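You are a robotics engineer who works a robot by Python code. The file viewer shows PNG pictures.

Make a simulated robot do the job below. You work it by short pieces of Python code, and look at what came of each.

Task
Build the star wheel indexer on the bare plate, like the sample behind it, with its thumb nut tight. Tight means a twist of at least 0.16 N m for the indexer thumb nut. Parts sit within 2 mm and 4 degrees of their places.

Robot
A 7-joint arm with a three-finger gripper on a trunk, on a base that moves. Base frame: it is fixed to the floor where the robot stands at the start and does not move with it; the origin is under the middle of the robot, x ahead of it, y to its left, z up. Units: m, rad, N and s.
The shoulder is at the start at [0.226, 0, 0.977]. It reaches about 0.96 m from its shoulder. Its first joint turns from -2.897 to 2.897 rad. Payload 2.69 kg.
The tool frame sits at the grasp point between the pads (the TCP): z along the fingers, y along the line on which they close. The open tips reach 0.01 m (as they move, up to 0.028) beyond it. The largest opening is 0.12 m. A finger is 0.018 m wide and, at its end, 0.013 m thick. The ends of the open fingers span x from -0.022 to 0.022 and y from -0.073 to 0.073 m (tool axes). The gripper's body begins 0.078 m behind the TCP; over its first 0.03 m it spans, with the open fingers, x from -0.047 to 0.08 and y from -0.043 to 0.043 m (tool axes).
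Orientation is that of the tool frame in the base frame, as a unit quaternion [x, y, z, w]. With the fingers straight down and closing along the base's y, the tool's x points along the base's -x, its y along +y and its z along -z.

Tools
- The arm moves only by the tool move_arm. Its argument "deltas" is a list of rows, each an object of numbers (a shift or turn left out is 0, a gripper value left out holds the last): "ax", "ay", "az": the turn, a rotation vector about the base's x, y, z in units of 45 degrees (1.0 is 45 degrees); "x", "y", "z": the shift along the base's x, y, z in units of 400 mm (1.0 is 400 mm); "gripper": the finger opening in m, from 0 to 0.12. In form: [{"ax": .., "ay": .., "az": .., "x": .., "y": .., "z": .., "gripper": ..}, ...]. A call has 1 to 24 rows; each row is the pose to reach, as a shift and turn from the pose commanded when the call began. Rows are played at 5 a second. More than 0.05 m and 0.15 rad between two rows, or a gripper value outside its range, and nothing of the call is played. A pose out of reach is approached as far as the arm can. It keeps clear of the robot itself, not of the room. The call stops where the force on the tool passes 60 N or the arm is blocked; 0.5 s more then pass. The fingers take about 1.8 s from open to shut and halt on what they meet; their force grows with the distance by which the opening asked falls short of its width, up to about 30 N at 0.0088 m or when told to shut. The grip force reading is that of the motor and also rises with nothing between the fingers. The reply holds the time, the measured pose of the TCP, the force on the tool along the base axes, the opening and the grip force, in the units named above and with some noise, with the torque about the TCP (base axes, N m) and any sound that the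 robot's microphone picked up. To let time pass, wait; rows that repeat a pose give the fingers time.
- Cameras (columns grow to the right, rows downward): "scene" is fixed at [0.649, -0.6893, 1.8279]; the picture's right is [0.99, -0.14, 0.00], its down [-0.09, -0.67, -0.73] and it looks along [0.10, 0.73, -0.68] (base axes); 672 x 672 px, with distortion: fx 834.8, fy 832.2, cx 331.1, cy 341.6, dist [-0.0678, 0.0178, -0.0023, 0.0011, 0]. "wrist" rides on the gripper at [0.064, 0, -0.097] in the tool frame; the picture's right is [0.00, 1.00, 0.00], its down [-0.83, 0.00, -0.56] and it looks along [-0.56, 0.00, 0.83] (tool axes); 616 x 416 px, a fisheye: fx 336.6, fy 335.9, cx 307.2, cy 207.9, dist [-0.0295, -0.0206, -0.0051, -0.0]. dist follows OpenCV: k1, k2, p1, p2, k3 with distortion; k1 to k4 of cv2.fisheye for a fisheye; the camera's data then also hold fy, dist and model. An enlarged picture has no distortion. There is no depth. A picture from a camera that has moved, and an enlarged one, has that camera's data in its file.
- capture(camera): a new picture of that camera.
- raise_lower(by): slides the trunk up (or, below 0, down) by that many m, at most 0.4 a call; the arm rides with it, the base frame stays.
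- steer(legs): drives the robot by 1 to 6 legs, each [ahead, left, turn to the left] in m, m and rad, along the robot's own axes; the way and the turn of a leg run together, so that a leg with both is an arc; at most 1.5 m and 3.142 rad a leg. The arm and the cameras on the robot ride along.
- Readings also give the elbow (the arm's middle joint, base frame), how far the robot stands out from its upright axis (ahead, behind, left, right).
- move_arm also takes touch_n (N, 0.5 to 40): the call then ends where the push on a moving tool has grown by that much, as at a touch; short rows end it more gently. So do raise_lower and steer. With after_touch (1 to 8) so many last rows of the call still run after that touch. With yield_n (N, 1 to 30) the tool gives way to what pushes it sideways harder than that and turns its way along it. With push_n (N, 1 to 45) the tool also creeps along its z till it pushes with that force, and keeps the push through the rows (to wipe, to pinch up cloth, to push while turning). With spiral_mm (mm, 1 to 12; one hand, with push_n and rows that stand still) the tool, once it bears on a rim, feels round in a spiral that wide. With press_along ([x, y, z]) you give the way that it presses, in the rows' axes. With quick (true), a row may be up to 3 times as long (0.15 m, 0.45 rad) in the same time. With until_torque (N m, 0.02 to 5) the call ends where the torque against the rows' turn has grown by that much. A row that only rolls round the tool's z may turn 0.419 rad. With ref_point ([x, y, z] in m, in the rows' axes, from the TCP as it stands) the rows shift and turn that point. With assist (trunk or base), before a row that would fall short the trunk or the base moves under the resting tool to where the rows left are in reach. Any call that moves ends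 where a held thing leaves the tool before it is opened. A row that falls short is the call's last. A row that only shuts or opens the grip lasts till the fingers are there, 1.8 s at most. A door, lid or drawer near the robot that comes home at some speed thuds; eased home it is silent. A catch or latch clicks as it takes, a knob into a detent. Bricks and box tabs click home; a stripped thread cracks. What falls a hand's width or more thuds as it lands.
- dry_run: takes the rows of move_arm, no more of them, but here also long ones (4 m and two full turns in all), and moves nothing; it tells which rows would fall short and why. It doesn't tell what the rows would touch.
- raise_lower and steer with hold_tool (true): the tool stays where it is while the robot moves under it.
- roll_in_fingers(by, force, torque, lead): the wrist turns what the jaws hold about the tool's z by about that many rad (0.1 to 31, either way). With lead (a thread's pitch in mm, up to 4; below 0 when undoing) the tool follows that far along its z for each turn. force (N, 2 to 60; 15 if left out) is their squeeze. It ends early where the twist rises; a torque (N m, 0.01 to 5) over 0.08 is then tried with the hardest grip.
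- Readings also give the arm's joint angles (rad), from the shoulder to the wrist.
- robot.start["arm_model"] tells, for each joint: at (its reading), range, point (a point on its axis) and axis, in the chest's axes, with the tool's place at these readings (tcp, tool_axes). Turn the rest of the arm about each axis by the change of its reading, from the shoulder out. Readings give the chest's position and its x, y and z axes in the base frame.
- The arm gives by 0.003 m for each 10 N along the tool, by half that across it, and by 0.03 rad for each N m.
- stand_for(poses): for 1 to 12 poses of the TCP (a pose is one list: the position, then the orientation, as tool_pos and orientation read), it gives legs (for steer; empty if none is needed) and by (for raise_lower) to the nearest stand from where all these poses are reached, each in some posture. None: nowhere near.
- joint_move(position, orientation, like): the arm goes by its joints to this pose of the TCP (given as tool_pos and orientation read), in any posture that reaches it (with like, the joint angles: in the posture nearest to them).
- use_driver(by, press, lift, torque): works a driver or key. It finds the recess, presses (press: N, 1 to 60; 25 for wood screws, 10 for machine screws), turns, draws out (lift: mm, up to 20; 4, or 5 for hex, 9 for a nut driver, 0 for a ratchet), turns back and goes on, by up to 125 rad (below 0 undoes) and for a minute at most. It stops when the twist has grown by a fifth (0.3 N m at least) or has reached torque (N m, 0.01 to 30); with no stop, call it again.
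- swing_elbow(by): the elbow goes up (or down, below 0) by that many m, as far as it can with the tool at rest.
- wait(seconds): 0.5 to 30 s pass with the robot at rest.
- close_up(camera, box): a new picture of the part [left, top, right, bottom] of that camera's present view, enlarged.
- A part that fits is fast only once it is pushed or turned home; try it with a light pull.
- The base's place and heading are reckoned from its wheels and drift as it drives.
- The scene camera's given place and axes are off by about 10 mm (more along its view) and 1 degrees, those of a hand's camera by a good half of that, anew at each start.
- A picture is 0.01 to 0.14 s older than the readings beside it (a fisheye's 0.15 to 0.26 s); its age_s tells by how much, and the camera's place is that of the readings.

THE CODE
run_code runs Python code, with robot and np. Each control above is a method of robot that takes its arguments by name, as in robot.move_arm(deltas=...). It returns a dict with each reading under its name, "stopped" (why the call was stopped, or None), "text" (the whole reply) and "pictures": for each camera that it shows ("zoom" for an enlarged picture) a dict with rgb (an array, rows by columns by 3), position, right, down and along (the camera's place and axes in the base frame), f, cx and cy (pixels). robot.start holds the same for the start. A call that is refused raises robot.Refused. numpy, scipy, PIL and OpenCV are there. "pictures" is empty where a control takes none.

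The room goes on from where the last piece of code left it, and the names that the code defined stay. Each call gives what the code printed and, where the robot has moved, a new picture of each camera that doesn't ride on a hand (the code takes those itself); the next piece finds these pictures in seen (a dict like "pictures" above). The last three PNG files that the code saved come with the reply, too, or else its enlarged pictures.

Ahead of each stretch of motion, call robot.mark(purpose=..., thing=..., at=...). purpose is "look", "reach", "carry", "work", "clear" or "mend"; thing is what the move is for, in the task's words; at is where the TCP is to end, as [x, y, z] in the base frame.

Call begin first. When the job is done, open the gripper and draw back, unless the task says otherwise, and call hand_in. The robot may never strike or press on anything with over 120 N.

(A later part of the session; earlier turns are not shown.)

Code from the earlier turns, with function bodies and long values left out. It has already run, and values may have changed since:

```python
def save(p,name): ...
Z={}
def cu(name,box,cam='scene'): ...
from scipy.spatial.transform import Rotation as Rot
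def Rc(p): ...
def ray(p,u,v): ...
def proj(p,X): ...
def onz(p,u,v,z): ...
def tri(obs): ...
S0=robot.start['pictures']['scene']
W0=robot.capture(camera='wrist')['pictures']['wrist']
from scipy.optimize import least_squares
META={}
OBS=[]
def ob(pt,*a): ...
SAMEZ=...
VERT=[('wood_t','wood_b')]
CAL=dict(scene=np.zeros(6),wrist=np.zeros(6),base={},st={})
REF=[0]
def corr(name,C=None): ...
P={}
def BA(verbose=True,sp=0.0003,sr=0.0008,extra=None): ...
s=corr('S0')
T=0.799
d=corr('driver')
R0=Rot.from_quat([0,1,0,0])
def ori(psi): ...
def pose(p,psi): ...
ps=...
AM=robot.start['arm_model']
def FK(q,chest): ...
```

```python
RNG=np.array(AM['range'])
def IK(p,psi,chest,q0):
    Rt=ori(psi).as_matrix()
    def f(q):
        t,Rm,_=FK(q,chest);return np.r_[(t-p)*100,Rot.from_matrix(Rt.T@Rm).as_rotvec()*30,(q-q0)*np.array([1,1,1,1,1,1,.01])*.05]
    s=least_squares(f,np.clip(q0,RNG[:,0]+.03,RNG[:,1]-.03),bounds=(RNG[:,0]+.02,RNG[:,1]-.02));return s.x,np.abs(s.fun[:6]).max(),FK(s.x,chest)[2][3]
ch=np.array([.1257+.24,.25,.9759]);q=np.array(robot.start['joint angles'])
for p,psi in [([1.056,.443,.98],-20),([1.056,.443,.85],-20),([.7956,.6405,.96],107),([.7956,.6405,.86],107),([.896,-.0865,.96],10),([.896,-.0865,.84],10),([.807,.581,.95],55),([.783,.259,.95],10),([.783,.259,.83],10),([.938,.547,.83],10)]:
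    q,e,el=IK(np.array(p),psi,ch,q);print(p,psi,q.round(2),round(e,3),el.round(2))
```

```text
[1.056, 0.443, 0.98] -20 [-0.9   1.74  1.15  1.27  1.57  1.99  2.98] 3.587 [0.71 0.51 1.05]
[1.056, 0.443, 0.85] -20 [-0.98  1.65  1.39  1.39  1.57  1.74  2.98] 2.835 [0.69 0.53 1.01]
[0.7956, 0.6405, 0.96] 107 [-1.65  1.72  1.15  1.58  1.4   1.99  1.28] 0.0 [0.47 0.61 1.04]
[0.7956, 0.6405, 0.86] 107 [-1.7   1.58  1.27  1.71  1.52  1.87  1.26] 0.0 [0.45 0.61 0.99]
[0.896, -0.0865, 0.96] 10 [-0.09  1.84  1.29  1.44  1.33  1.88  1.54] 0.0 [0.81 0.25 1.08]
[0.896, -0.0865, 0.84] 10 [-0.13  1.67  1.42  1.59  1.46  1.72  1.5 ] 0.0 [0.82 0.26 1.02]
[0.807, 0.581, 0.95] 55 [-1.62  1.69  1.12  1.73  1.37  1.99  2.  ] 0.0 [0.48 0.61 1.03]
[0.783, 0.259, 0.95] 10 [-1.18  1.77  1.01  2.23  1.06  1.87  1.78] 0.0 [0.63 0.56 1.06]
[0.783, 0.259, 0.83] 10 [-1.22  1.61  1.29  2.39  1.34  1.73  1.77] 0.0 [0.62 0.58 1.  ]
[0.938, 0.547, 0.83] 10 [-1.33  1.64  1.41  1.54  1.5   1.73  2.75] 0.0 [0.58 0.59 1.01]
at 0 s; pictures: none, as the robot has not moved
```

```python
ST=[0];EP=[0];LOG={0:robot.start};LAST=[robot.start]
def show(r):
    ST[0]+=1;LOG[ST[0]]=r;LAST[0]=r
    Rm=Rot.from_quat(r['orientation'])*R0.inv()
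    print('ST',ST[0],'stopped',r['stopped'],'| yaw,pitch,roll',Rm.as_euler('ZYX',degrees=True).round(2));print(r['text'])
def cu(name,box,cam='scene'):
    r=robot.close_up(camera=cam,box=[int(round(b)) for b in box]);p=r['pictures']['zoom'];Z[name]=p;save(p,name+'.png')
    META[name]=('wrist',ST[0],EP[0]) if cam=='wrist' else ('scene',ST[0],None);return p
def cap(name=None):
    name=name or 'W%d'%ST[0]
    p=robot.capture(camera='wrist')['pictures']['wrist'];Z[name]=p;META[name]=('wrist',ST[0],EP[0]);save(p,name+'.png');return p
robot.mark(purpose='reach',thing='driver wheel of the indexer',at=[0.81,0.316,1.045])
r=robot.steer(legs=[[0.24,0.245,0.0]]);EP[0]=1;show(r);cap();
```

```text
ST 1 stopped None | yaw,pitch,roll [-0.23  0.    0.  ]
clock: 2.6
tool_pos: [0.8171, 0.3199, 1.0458]
orientation: [0.002, 1.0, 0.0, 0.0]
force: [0.6, -0.3, -0.2]
moment: [0.01, -0.03, -0.02]
gripper_width: 0.12
grip_force: 0.0
joint angles: [-1.323, 1.981, 0.967, 1.943, 0.932, 1.918, 2.276]
elbow: [0.5835, 0.5517, 1.1357]
trunk travel left (down, up): [-0.554, 0.06]
robot x, y, heading: [0.2459, 0.2484, -0.0]
stands out: [0.62, 0.306, 0.378, 0.306]
chest position: [0.3725, 0.2493, 0.9764]
chest axes: [[1.0, -0.0039, 0.0002], [0.0039, 1.0, 0.0002], [-0.0002, -0.0002, 1.0]]
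at 3 s; pictures: scene, W1.png
```

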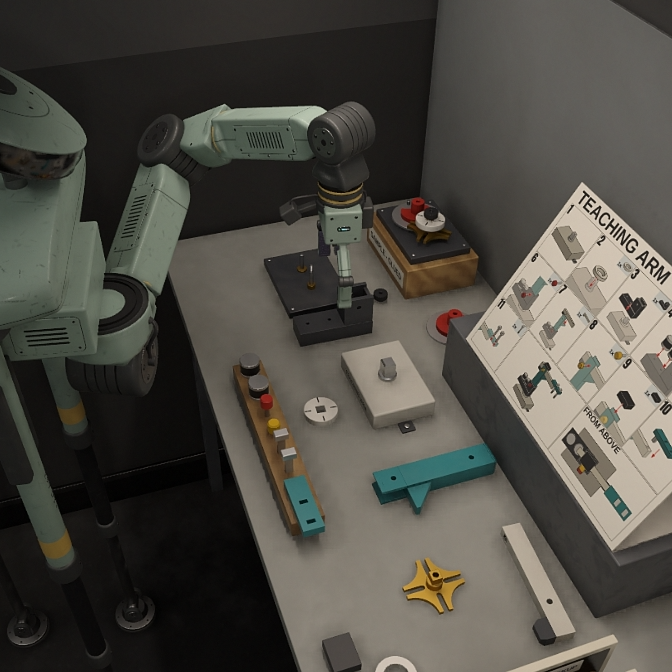

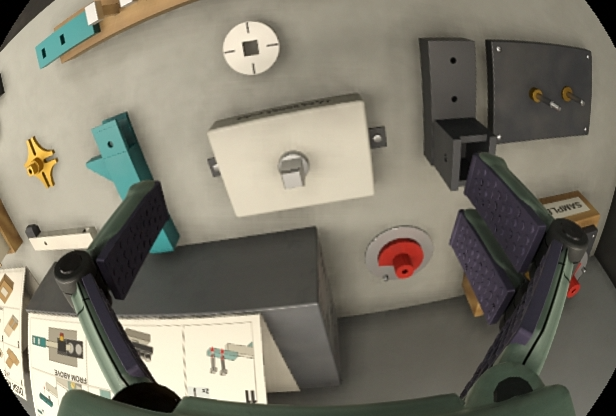

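```python
cu('1driver',[355,215,445,305],'wrist');cu('1dial',[213,10,289,86],'wrist');cu('1plate',[485,35,600,150],'wrist')
print({k:v for k,v in Z['W1'].items() if k!='rgb'})
```

```text
{'position': array([0.7538, 0.3188, 1.1416]), 'right': array([-0.0016,  1.    , -0.0009]), 'down': array([0.831 , 0.0019, 0.5563]), 'along': array([ 0.5563,  0.0002, -0.831 ]), 'f': 336.6, 'cx': 307.2, 'cy': 207.9, 'fy': 335.9, 'dist': array([-0.0295, -0.0206, -0.0051, -0.    ]), 'model': 'fisheye', 'age_s': 0.204}
at 3 s; pictures: 1driver.png, 1dial.png, 1plate.png
```

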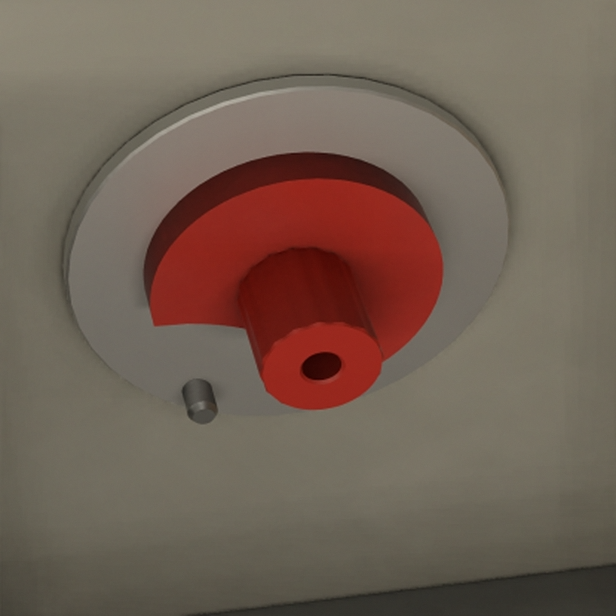

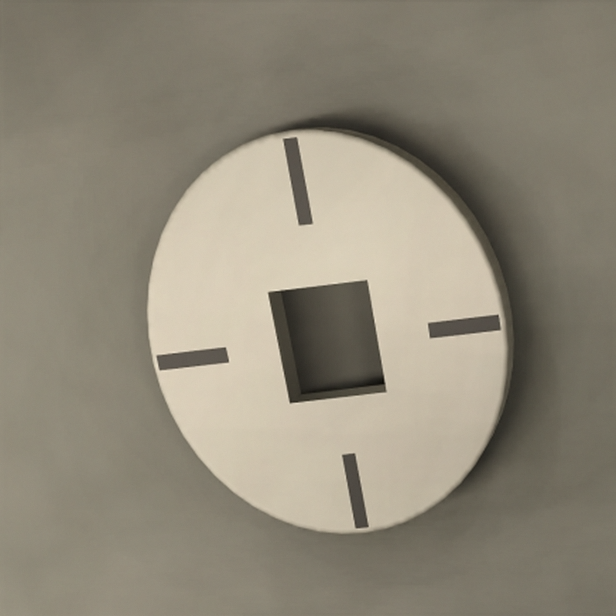

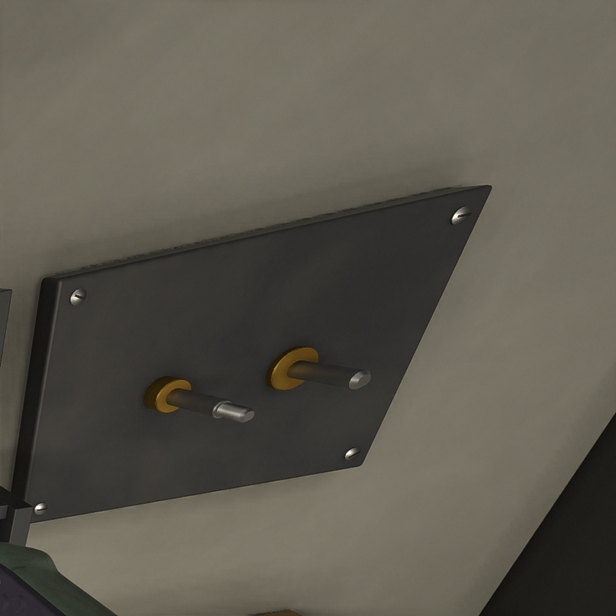

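```python
cu('1star',[10,130,74,194],'wrist');cu('1teal2',[30,5,100,75],'wrist');cu('1posts',[525,70,590,130],'wrist')
```

```text
at 3 s; pictures: 1star.png, 1teal2.png, 1posts.png
```

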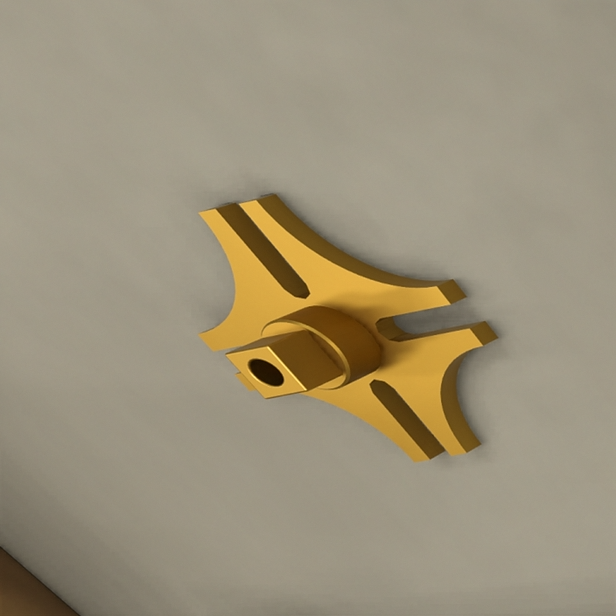

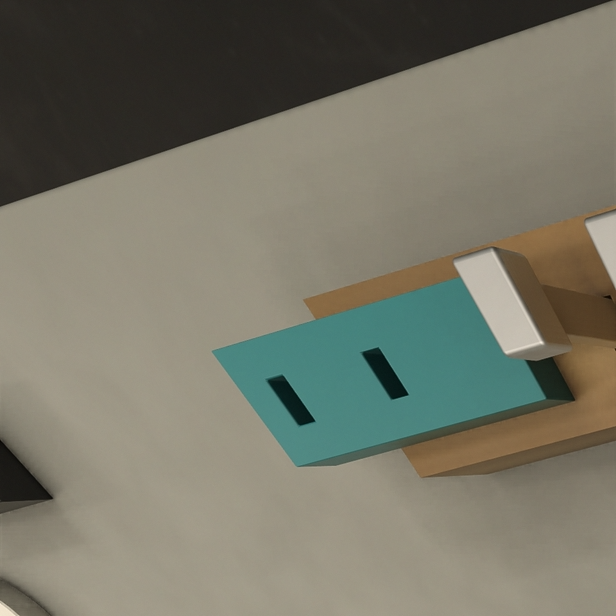

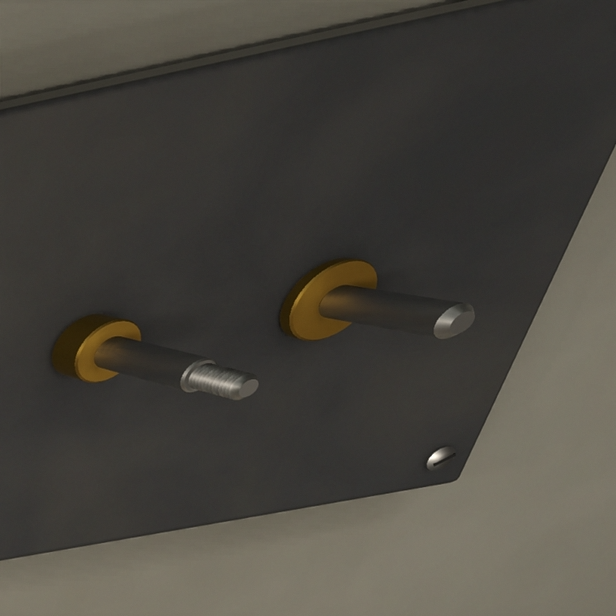

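```python
cu('1turret',[410,30,520,150],'wrist');cu('splate',[260,240,380,360]);cu('1teal',[85,105,155,175],'wrist')
```

```text
at 3 s; pictures: 1turret.png, splate.png, 1teal.png
```

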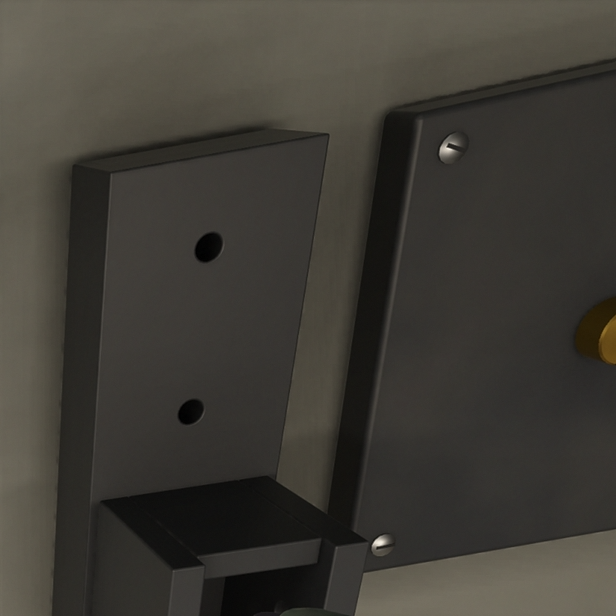

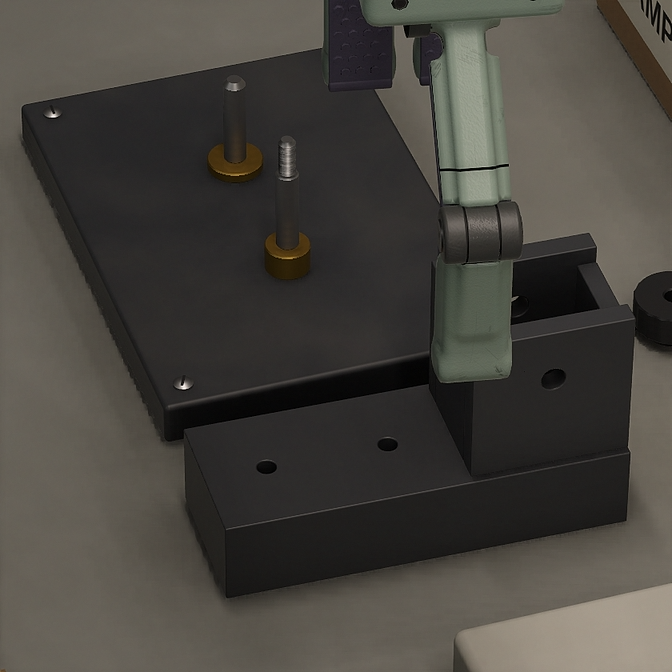

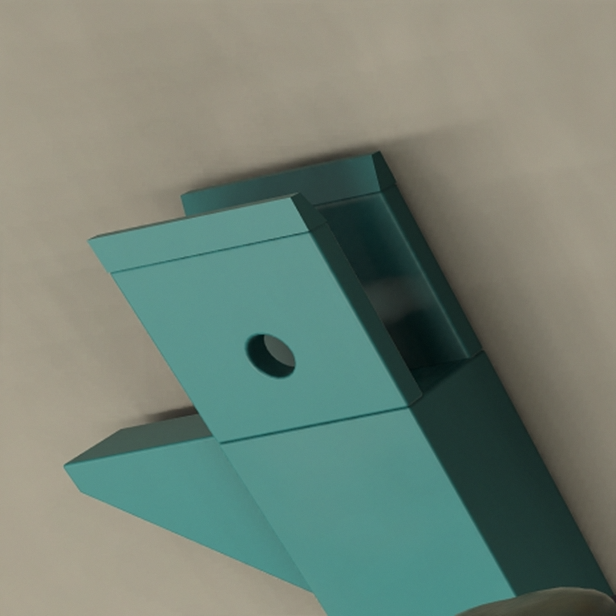

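```python
ob('star_top','1star',266,372.5)
ob('dial_my','1dial',227.5,355);ob('dial_mx','1dial',306,224);ob('dial_px','1dial',349,454.5)
ob('dial_py','1dial',429,331,'dial',308.5,249.5)
ob('dial_c_mm','1dial',268.5,292,'dial',295,371.5);ob('dial_c_mp','1dial',367,280.5,'dial',271,297.5);ob('dial_c_pp','1dial',386.5,391.5,'dial',372.5,280.5);ob('dial_c_pm','1dial',290,403,'dial',396.5,354)
ob('dial_c_mm','wdial',301.5,288.5);ob('dial_c_pm','wdial',290.5,351.5)
SAMEZ[0]+=['dial_py','dial_c_mm','dial_c_mp','dial_c_pp','dial_c_pm']
ob('drv_top','driver',382.5,176,'1driver',321,366.5)
ob('drv_pin','1driver',202.5,415.5,'wdriver',195.5,345.5)
ob('p1top','1posts',460,321);ob('p2top','1posts',248.5,387.5);ob('scr_pp','1posts',443,460)
ob('t2_c3','1teal2',298,466.5);ob('t2_c4','1teal2',212,351);ob('wood_t','1teal2',303.5,299.5)
ob('teal_h1','1teal',271,356)
ob('tur_h1','1turret',209,247,'splate',266.5,467);ob('tur_h2','1turret',191,412,'splate',387.5,444)
ob('tur_c1','1turret',329,134,'splate',184.5,430);ob('tur_c2','1turret',111,172,'splate',226,528)
ob('scr_mm','1turret',455,148,'splate',183.5,381.5);ob('scr_mp','1plate',463,215.5,'splate',53,110.5,'wposts',602,133);ob('scr_pm','1turret',385,546)
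SAMEZ+= [['tur_h1','tur_h2','tur_c1','tur_c2'],['scr_mm','scr_mp','scr_pp','scr_pm']]
REF[0]=1
BA()
```

```text
cost 20.22029706558797 n 90
scene [ 0.0083 -0.0001  0.0003  0.0104  0.0084 -0.0064] [0.0078 0.006  0.0171 0.0019 0.0054 0.0051]
wrist [ 0.0003 -0.0016 -0.0027  0.0014 -0.0072  0.0038] [0.0048 0.0048 0.0071 0.0021 0.0042 0.006 ]
base {0: array([-0.    ,  0.0013, -0.0004])}
star_top [ 0.8988 -0.0874  0.8246] [0.0061 0.0068 0.0082]
dial_my [0.7874 0.2453 0.807 ] [0.0057 0.0048 0.0084]
dial_mx [0.7696 0.2598 0.807 ] [0.0057 0.0048 0.0084]
dial_px [0.8019 0.263  0.807 ] [0.0057 0.0048 0.0084]
p1top [0.7986 0.6452 0.8485] [0.0068 0.0076 0.0081]
p2top [0.8102 0.5855 0.8653] [0.0066 0.0069 0.0079]
scr_pp [0.8416 0.7041 0.8122] [0.0072 0.0082 0.0084]
teal_h1 [0.8741 0.0871 0.8247] [0.0059 0.0053 0.0082]
teal_h2 [1.0027 0.1114 0.8246] [0.0067 0.0055 0.0082]
bar_h [ 1.0466 -0.1432  0.8121] [0.0073 0.0076 0.0083]
bar_c1 [ 1.0174 -0.0141  0.8121] [0.0069 0.0064 0.0083]
bar_c2 [ 1.0457 -0.0108  0.812 ] [0.0071 0.0064 0.0083]
bar_c3 [ 1.0664 -0.1916  0.812 ] [0.0076 0.0082 0.0083]
t2_c1 [0.7073 0.0943 0.8389] [0.0055 0.0052 0.0081]
t2_c2 [0.739  0.1002 0.8389] [0.0055 0.0052 0.0081]
t2_c3 [0.7574 0.004  0.8389] [0.0055 0.0058 0.0081]
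t2_c4 [ 0.7259 -0.0019  0.839 ] [0.0055 0.0059 0.0081]
wood_t [0.7116 0.0232 0.8249] [0.0055 0.0057 0.0082]
wood_b [0.7116 0.0232 0.7947] [0.0055 0.0057 0.0085]
s_knob [1.0374 0.6889 0.9248] [0.0082 0.0083 0.0075]
s_nut [1.0493 0.63   0.9393] [0.0081 0.0077 0.0074]
s_pin [1.0302 0.7352 0.8978] [0.0084 0.0088 0.0077]
dial_py [0.7842 0.2775 0.807 ] [0.0057 0.0048 0.0084]
dial_c_mm [0.7788 0.2529 0.807 ] [0.0057 0.0048 0.0084]
dial_c_mp [0.7772 0.2684 0.807 ] [0.0057 0.0048 0.0084]
dial_c_pp [0.7928 0.27   0.8069] [0.0057 0.0048 0.0084]
dial_c_pm [0.7943 0.2544 0.807 ] [0.0057 0.0048 0.0084]
drv_top [1.0611 0.4461 0.8329] [0.0077 0.006  0.0082]
drv_pin [1.1017 0.4308 0.8083] [0.0081 0.006  0.0084]
tur_h1 [0.7878 0.4618 0.8251] [0.0061 0.0057 0.0082]
tur_h2 [0.829  0.4682 0.8251] [0.0063 0.0058 0.0082]
tur_c1 [0.7631 0.4843 0.8251] [0.0062 0.0059 0.0082]
tur_c2 [0.771  0.4329 0.8252] [0.006  0.0055 0.0082]
scr_mm [0.7669 0.5244 0.8122] [0.0063 0.0063 0.0084]
scr_mp [0.7362 0.6839 0.8122] [0.0069 0.008  0.0084]
large [('p1top', '1posts', array([1.8, 0.9])), ('scr_pp', '1posts', array([-1.8, -1.8]))]
at 3 s; pictures: none, as the robot has not moved
```

```python
from scipy.spatial.transform import Slerp
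def cur():
    r=LAST[0];return np.array(r['tool_pos']),Rot.from_quat(r['orientation'])
def path_rows(wps,Rend,grip=None,p0=None,Rs=None,step=.045,astep=.135,blend=.04,rot_span=(0,1),nmin=2,grip_at=0.0,ease=True):
    if p0 is None: p0,Rs=cur()
    W=[np.array(p0,float)]+[np.array(w,float) for w in wps];pts=[W[0]]
    for i in range(1,len(W)-1):
        a,b,c=W[i-1],W[i],W[i+1];la,lc=np.linalg.norm(a-b),np.linalg.norm(c-b)
        A=b+(a-b)/la*min(blend,la*.5);C=b+(c-b)/lc*min(blend,lc*.5)
        pts+=[(1-t)**2*A+2*t*(1-t)*b+t*t*C for t in np.linspace(0,1,15)]
    pts.append(W[-1]);pts=np.array(pts);L=np.r_[0,np.cumsum(np.linalg.norm(np.diff(pts,axis=0),axis=1))]
    rv=(Rend*Rs.inv()).as_rotvec() if Rend is not None else np.zeros(3)
    for n in range(nmin,25):
        w=np.ones(n)
        if ease and n>=3: w[0]=w[-1]=.4
        if ease and n>=6: w[0]=w[-1]=.3;w[1]=w[-2]=.7
        u=np.cumsum(w)/w.sum()
        X=np.array([np.interp(u*L[-1],L,pts[:,k]) for k in range(3)]).T-W[0]
        ur=np.clip((u-rot_span[0])/(rot_span[1]-rot_span[0]),0,1)
        if np.linalg.norm(np.diff(np.vstack([[0,0,0],X]),axis=0),axis=1).max()<=step and np.diff(np.r_[0,ur]).max()*np.linalg.norm(rv)<=astep: break
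    else: raise ValueError('too long')
    rows=[]
    for x,k,uu in zip(X,ur,u):
        a=rv*k/(np.pi/4);d=dict(x=float(x[0]/.4),y=float(x[1]/.4),z=float(x[2]/.4),ax=float(a[0]),ay=float(a[1]),az=float(a[2]))
        if grip is not None and uu>=grip_at: d['gripper']=float(grip)
        rows.append(d)
    return rows
rows=path_rows([[1.0,.44,.98],[1.058,.446,.915]],ori(10),grip=.05)
d=robot.dry_run(deltas=rows);print(len(rows),d['text'])
```

```text
9 every row is in reach
at 3 s; pictures: scene
```

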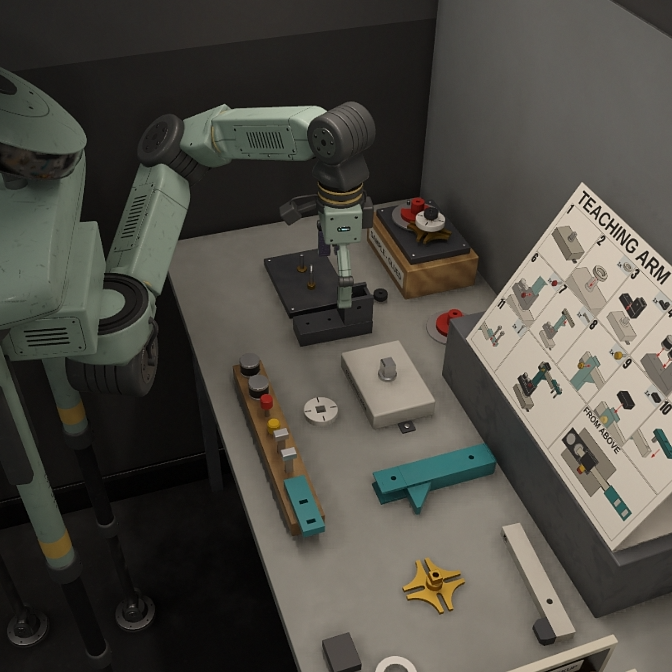

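```python
robot.mark(purpose='reach',thing='driver wheel of the indexer',at=[1.058,.446,.915])
r=robot.move_arm(deltas=rows);show(r);print(r['pictures'].keys());cap()
u,v=proj(corr('S0'),r['tool_pos'])[0];cu('2sf',[u-50,v-45,u+50,v+55]);
```

```text
ST 2 stopped None | yaw,pitch,roll [10.1   0.25 -0.21]
clock: 5.0
tool_pos: [1.06, 0.4454, 0.9147]
orientation: [-0.088, 0.996, -0.002, -0.002]
force: [0.1, 0.7, -0.1]
moment: [0.01, 0.02, 0.02]
gripper_width: 0.0496
grip_force: 0.1
joint angles: [-0.92, 1.803, 1.428, 1.148, 1.408, 1.798, 2.697]
elbow: [0.7132, 0.5062, 1.0632]
joints allow a turn about the tool's z of: [0.175, -5.76]
trunk travel left (down, up): [-0.554, 0.06]
robot x, y, heading: [0.2462, 0.2487, -0.0]
stands out: [0.861, 0.306, 0.323, 0.306]
chest position: [0.3742, 0.2488, 0.9765]
chest axes: [[1.0, -0.0038, 0.0], [0.0038, 1.0, 0.0], [0.0, 0.0, 1.0]]
dict_keys([])
at 5 s; pictures: scene, W2.png, 2sf.png
```

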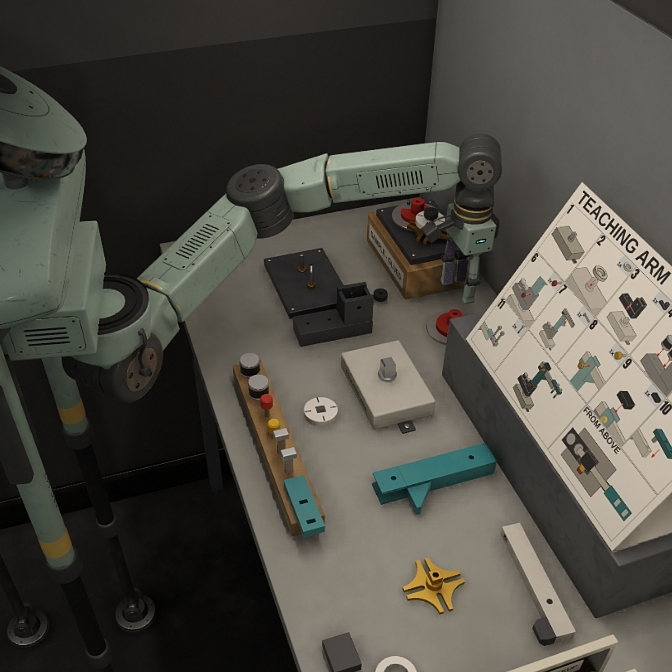

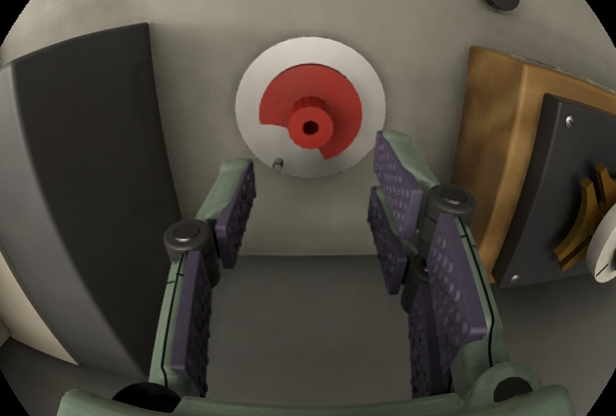

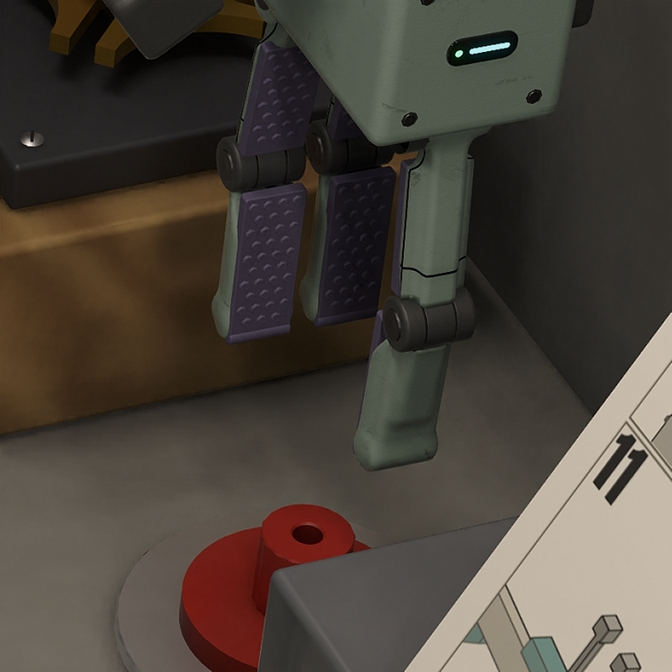

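```python
cu('2driver',[230,28,390,188],'wrist');cu('2fing',[345,120,455,230],'wrist');cu('2sf2',[435,255,490,310])
```

```text
at 5 s; pictures: 2driver.png, 2fing.png, 2sf2.png
```

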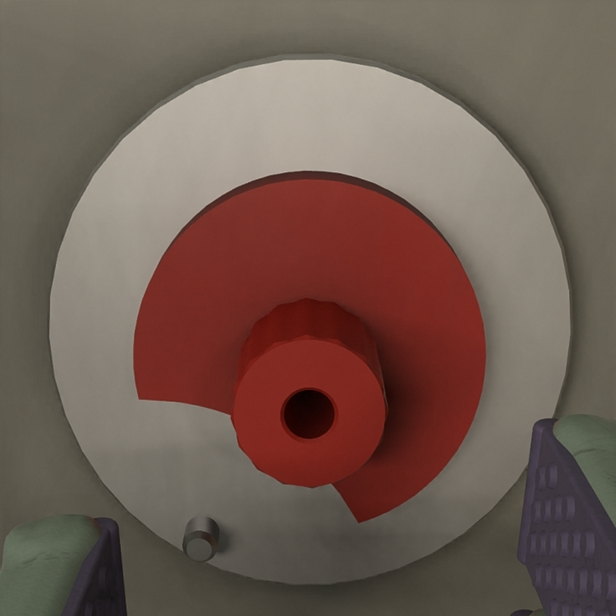

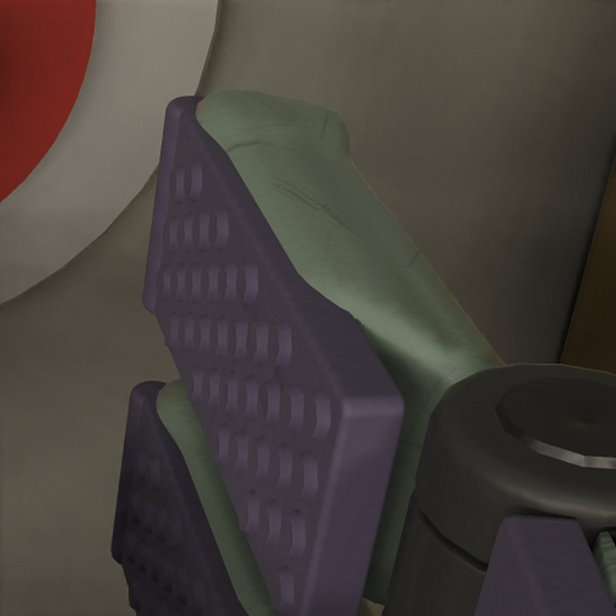

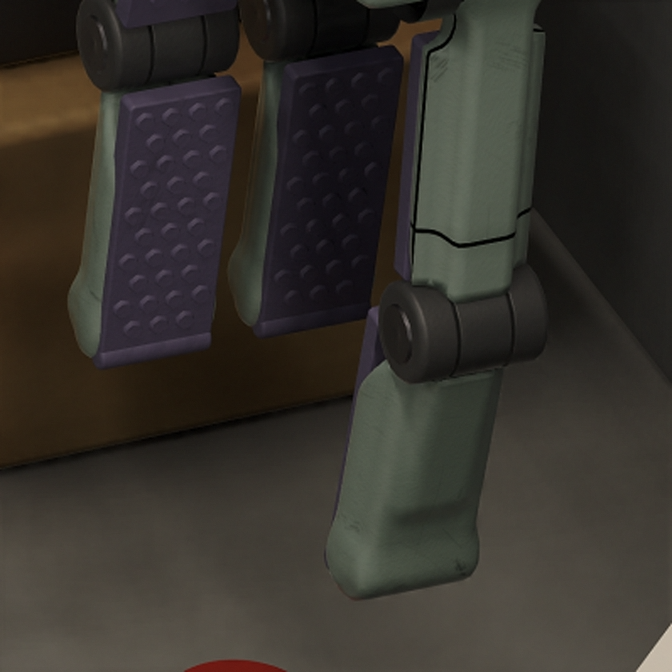

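```python
cu('2s1',[545,95,595,145],'wrist');cu('2s2',[490,253,540,303],'wrist');cu('2fingL',[190,145,280,235],'wrist')
```

```text
at 5 s; pictures: 2s1.png, 2s2.png, 2fingL.png
```

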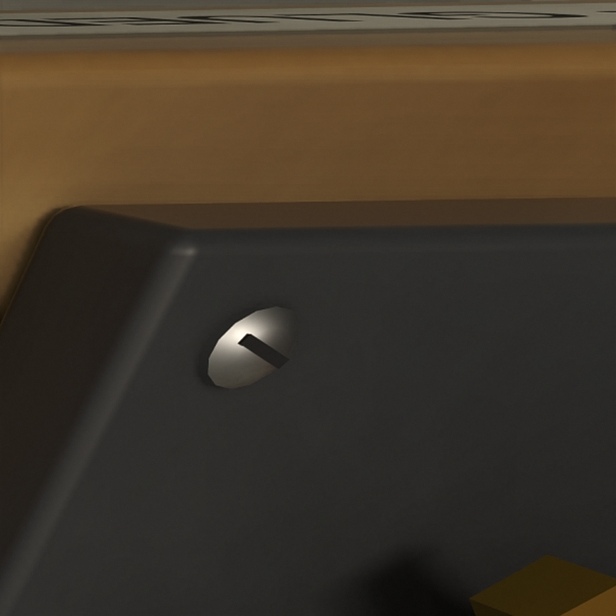

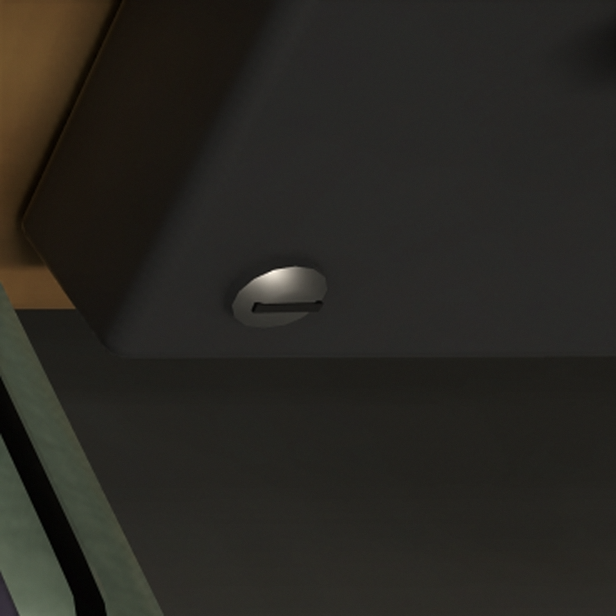

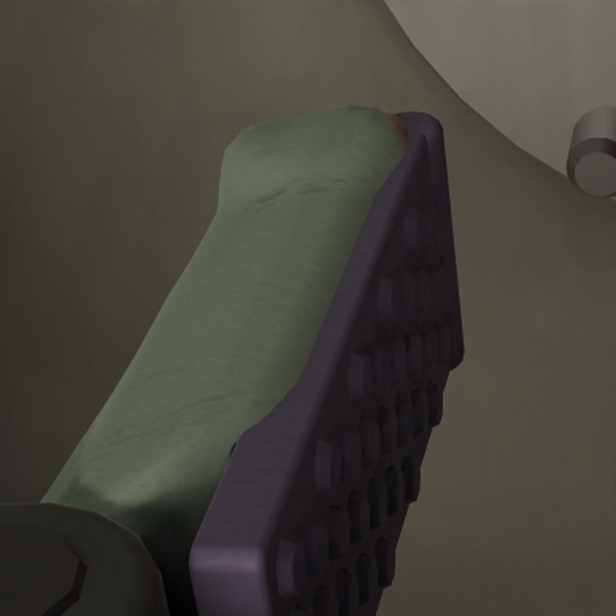

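```python
cu('2ss',[395,235,455,295]);
```

```text
at 5 s; pictures: 2ss.png
```

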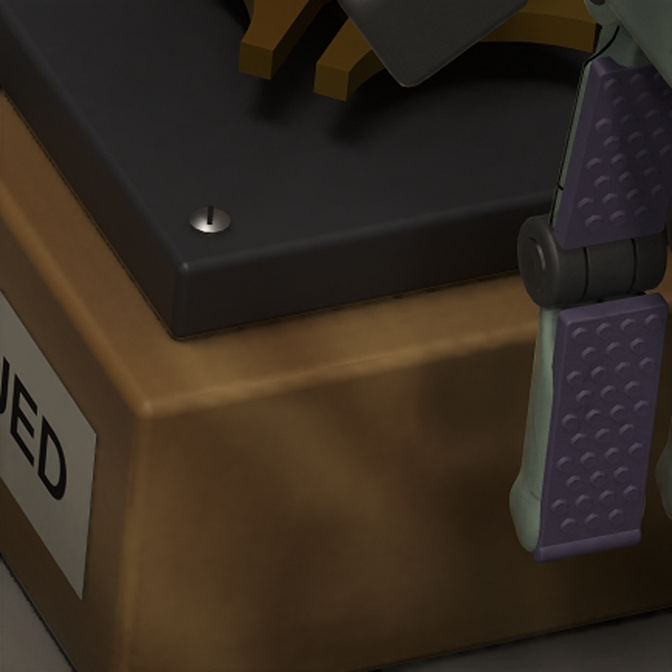

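```python
def mounts():
    out=[]
    for s_,r in LOG.items():
        if 'W%d'%s_ in Z:
            w=Z['W%d'%s_];Rt=Rot.from_quat(r['orientation'])
            out.append(np.r_[Rt.inv().apply(w['position']-r['tool_pos']),(Rt.inv()*Rot.from_matrix(Rc(w))).as_rotvec()])
    return np.array(out)
print(mounts());MNT=mounts().mean(0);print(Rot.from_rotvec(MNT[3:]).as_matrix().T)
def toolpose(st,C=None):
    C=C or CAL
    w=Z['W%d'%st];Rt=Rot.from_matrix(Rc(w))*Rot.from_rotvec(MNT[3:]).inv();off=-Rt.apply(MNT[:3]);pos=w['position'].copy()
    if st in C['st']:
        e=C['st'][st];Re=Rot.from_rotvec(e[3:]);pos=pos+e[:3];off=Re.apply(off);Rt=Re*Rt
    return pos+off,Rt
def totool(X,st,C=None):
    p,Rt=toolpose(st,C);return Rt.inv().apply(np.array(X)-p)
def fromtool(X,st,C=None):
    p,Rt=toolpose(st,C);return Rt.apply(X)+p
ob('drv_top','2driver',309,414.5);ob('drv_pin','2driver',199.5,549)
ob('drv_k1','2driver',139,399,'1driver',154.5,325.5,'wdriver',179,295)
ob('ss_mm','2s1',263,351,'2ss',210.5,215,'sample',256.5,619)
ob('f1','2fing',172,101,'2sf2',97,364);ob('f2','2fing',146,302,'2sf2',211,345);ob('f3','2fing',345,406,'2sf2',122,108);ob('f4','2fing',136,386,'2sf2',257,334)
def extra(C,Q):
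    r=[]
    for k,x in (('f1',.022),('f2',.004),('f4',-.004)):
        t=totool(Q[k],2,C);r+=[(t[0]-x)/.0005,(t[2]-.027)/.003]
    zt=totool(Q['f2'],2,C);o,d=ray(corr('2fingL',C),440,120);o2,d2=ray(corr('2fingL',C),462,358)
    for (o,d),x in (((o,d),.009),((o2,d2),-.009)):
        a=totool(o,2,C);b=totool(o+d,2,C)-a;t=a+b*(zt[2]-a[2])/b[2];r+=[(t[0]-x)/.0005,(t[1]+zt[1])/.0005]
    return r
BA(extra=extra)
for k in ('f1','f2','f3','f4','drv_top','drv_pin','drv_k1'): print(k,totool(P[k],2))
print(CAL['st'])
```

```text
[[ 0.0639 -0.0007 -0.0963 -0.4613 -0.4615  1.5153]
 [ 0.0633 -0.0014 -0.0958 -0.4624 -0.4611  1.5153]
 [ 0.0645 -0.0001 -0.0968 -0.4622 -0.4601  1.515 ]]
[[ 0.0057  1.      0.001 ]
 [-0.8312  0.0054 -0.556 ]
 [-0.556   0.0023  0.8312]]
cost 33.95575535721083 n 114
scene [ 0.01   -0.0028  0.0152  0.0097  0.006  -0.0102] [0.0024 0.0028 0.0027 0.0018 0.0016 0.0022]
wrist [-0.0016 -0.0034 -0.0034 -0.0014 -0.005   0.0002] [0.0003 0.001  0.0015 0.0016 0.0016 0.0023]
base {0: array([ 0.0046,  0.0044, -0.0008])}
star_top [ 0.8975 -0.0828  0.8295] [0.0012 0.0009 0.0019]
dial_my [0.7862 0.2447 0.812 ] [0.0006 0.0006 0.0017]
dial_mx [0.7686 0.2589 0.812 ] [0.0006 0.0006 0.0017]
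dial_px [0.8004 0.2622 0.812 ] [0.0006 0.0006 0.0017]
p1top [0.7953 0.6385 0.8531] [0.0007 0.0014 0.002 ]
p2top [0.807  0.5797 0.8697] [0.0006 0.001  0.0019]
scr_pp [0.8376 0.6967 0.8173] [0.0007 0.0012 0.0019]
teal_h1 [0.8723 0.0892 0.8296] [0.0008 0.0007 0.0018]
teal_h2 [0.9992 0.1137 0.8296] [0.0009 0.0007 0.0018]
bar_h [ 1.0436 -0.1373  0.8174] [0.0014 0.001  0.002 ]
bar_c1 [ 1.0142 -0.0101  0.8174] [0.0011 0.0008 0.0019]
bar_c2 [ 1.0421 -0.0067  0.8173] [0.0011 0.0009 0.0019]
bar_c3 [ 1.0633 -0.1849  0.8174] [0.0015 0.0011 0.002 ]
t2_c1 [0.7078 0.0956 0.8433] [0.0009 0.0009 0.0018]
t2_c2 [0.7391 0.1016 0.8433] [0.0009 0.0008 0.0018]
t2_c3 [0.7576 0.0069 0.8433] [0.001  0.0009 0.0018]
t2_c4 [0.7266 0.0009 0.8433] [0.001  0.0009 0.0018]
wood_t [0.7124 0.0255 0.8294] [0.001  0.0009 0.0018]
wood_b [0.7123 0.0255 0.7996] [0.001  0.0009 0.0018]
s_knob [1.0305 0.6827 0.9286] [0.0008 0.0014 0.0019]
s_nut [1.0426 0.6248 0.9429] [0.0007 0.0012 0.0019]
s_pin [1.0233 0.7282 0.902 ] [0.0009 0.0016 0.002 ]
dial_py [0.7828 0.2764 0.812 ] [0.0006 0.0006 0.0017]
dial_c_mm [0.7776 0.2522 0.812 ] [0.0006 0.0006 0.0017]
dial_c_mp [0.776  0.2674 0.812 ] [0.0006 0.0006 0.0017]
dial_c_pp [0.7914 0.269  0.8119] [0.0006 0.0006 0.0017]
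dial_c_pm [0.793  0.2537 0.812 ] [0.0006 0.0006 0.0017]
drv_top [1.0551 0.4438 0.8378] [0.0005 0.0004 0.0017]
drv_pin [1.0951 0.4289 0.8139] [0.0006 0.0005 0.0018]
tur_h1 [0.7856 0.4579 0.8301] [0.0005 0.0007 0.0018]
tur_h2 [0.8261 0.4644 0.8301] [0.0005 0.0006 0.0018]
tur_c1 [0.7612 0.4798 0.83  ] [0.0005 0.0008 0.0018]
tur_c2 [0.7692 0.4293 0.8301] [0.0005 0.0007 0.0018]
scr_mm [0.7647 0.5193 0.8173] [0.0005 0.0008 0.0019]
scr_mp [0.7338 0.6761 0.8173] [0.0007 0.0013 0.0019]
drv_k1 [1.0664 0.414  0.814 ] [0.0005 0.0004 0.0018]
ss_mm [1.     0.5647 0.8887] [0.0005 0.0009 0.0019]
f1 [1.033  0.4666 0.8886] [0.0004 0.0004 0.0017]
f2 [1.0507 0.4699 0.8877] [0.0004 0.0004 0.0017]
f3 [1.0328 0.468  0.9349] [0.0005 0.0004 0.0017]
f4 [1.0585 0.4713 0.8881] [0.0004 0.0004 0.0017]
large [('p1top', '1posts', array([2.1, 1.1])), ('scr_pp', '1posts', array([-1.8, -1.6])), ('f2', '2sf2', array([-3. ,  0.6])), ('f3', '2sf2', array([ 3.9, -1.3]))]
f1 [0.0222 0.0251 0.0265]
f2 [0.0041 0.0252 0.0273]
f3 [ 0.0223  0.0264 -0.0199]
f4 [-0.0038  0.0252  0.0269]
drv_top [ 0.0041 -0.0011  0.0773]
drv_pin [-0.0327 -0.0227  0.1011]
drv_k1 [-0.0018 -0.0323  0.1011]
{0: array([ 0.    ,  0.    , -0.0002,  0.0009, -0.    , -0.    ]), 1: array([ 0.    ,  0.0001,  0.0004, -0.0007,  0.0005,  0.0001]), 2: array([-0.    , -0.0001, -0.0001, -0.0001, -0.0005, -0.    ])}
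at 5 s; pictures: none, as the robot has not moved
```

```python
NOC=dict(st={})
def cur():
    if 'W%d'%ST[0] not in Z: cap()
    return toolpose(ST[0],NOC)
print(cur()[0])
tgt=[1.0551,.4438,.8465]
robot.mark(purpose='reach',thing='driver wheel of the indexer',at=tgt)
rows=path_rows([tgt],ori(10),step=.025)
rows.append(dict(rows[-1],gripper=0.0))
r=robot.move_arm(deltas=rows);show(r);cap();print(cur()[0])
cu('3driver',[190,60,430,300],'wrist');
```

```text
[1.0593 0.446  0.9152]
ST 3 stopped None | yaw,pitch,roll [10.1  -0.48  0.19]
clock: 7.2
tool_pos: [1.0567, 0.4437, 0.848]
orientation: [-0.088, 0.996, 0.002, 0.004]
force: [-0.5, 0.5, 0.0]
moment: [-0.04, 0.0, -0.01]
gripper_width: 0.0
grip_force: 23.8
joint angles: [-0.969, 1.714, 1.48, 1.272, 1.466, 1.695, 2.646]
elbow: [0.7046, 0.5209, 1.0305]
joints allow a turn about the tool's z of: [0.349, -5.76]
trunk travel left (down, up): [-0.554, 0.06]
robot x, y, heading: [0.2462, 0.2487, -0.0]
stands out: [0.856, 0.306, 0.339, 0.306]
chest position: [0.3742, 0.2488, 0.9765]
chest axes: [[1.0, -0.0038, 0.0], [0.0038, 1.0, 0.0], [0.0, 0.0, 1.0]]
[1.0561 0.4444 0.8472]
at 7 s; pictures: scene, W3.png, 3driver.png
```

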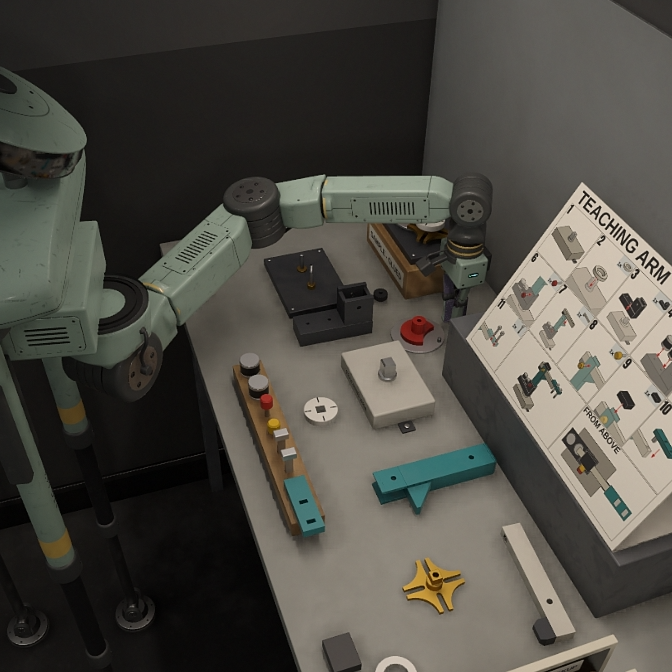

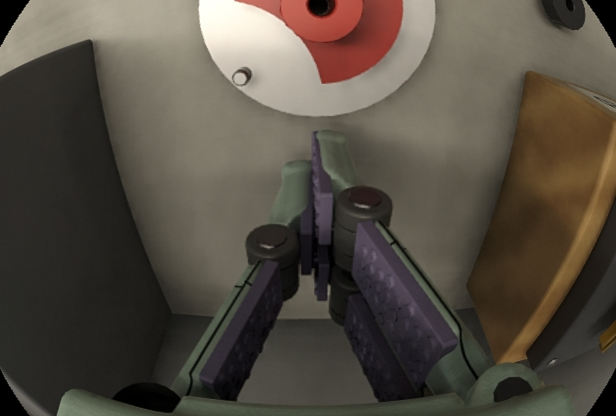

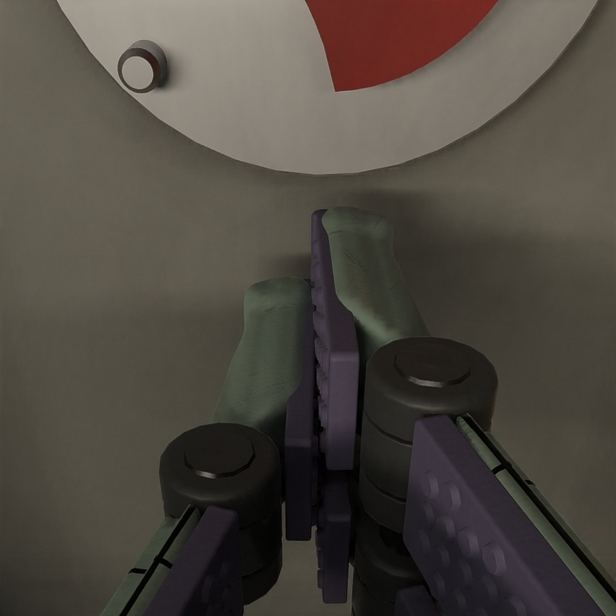

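```python
cu('3sdrv',[385,300,455,370]);cu('3drv',[215,0,385,110],'wrist');cu('3nut',[535,0,595,45],'wrist')
print(Z['W3']['age_s'])
```

```text
0.208
at 7 s; pictures: 3sdrv.png, 3drv.png, 3nut.png
```

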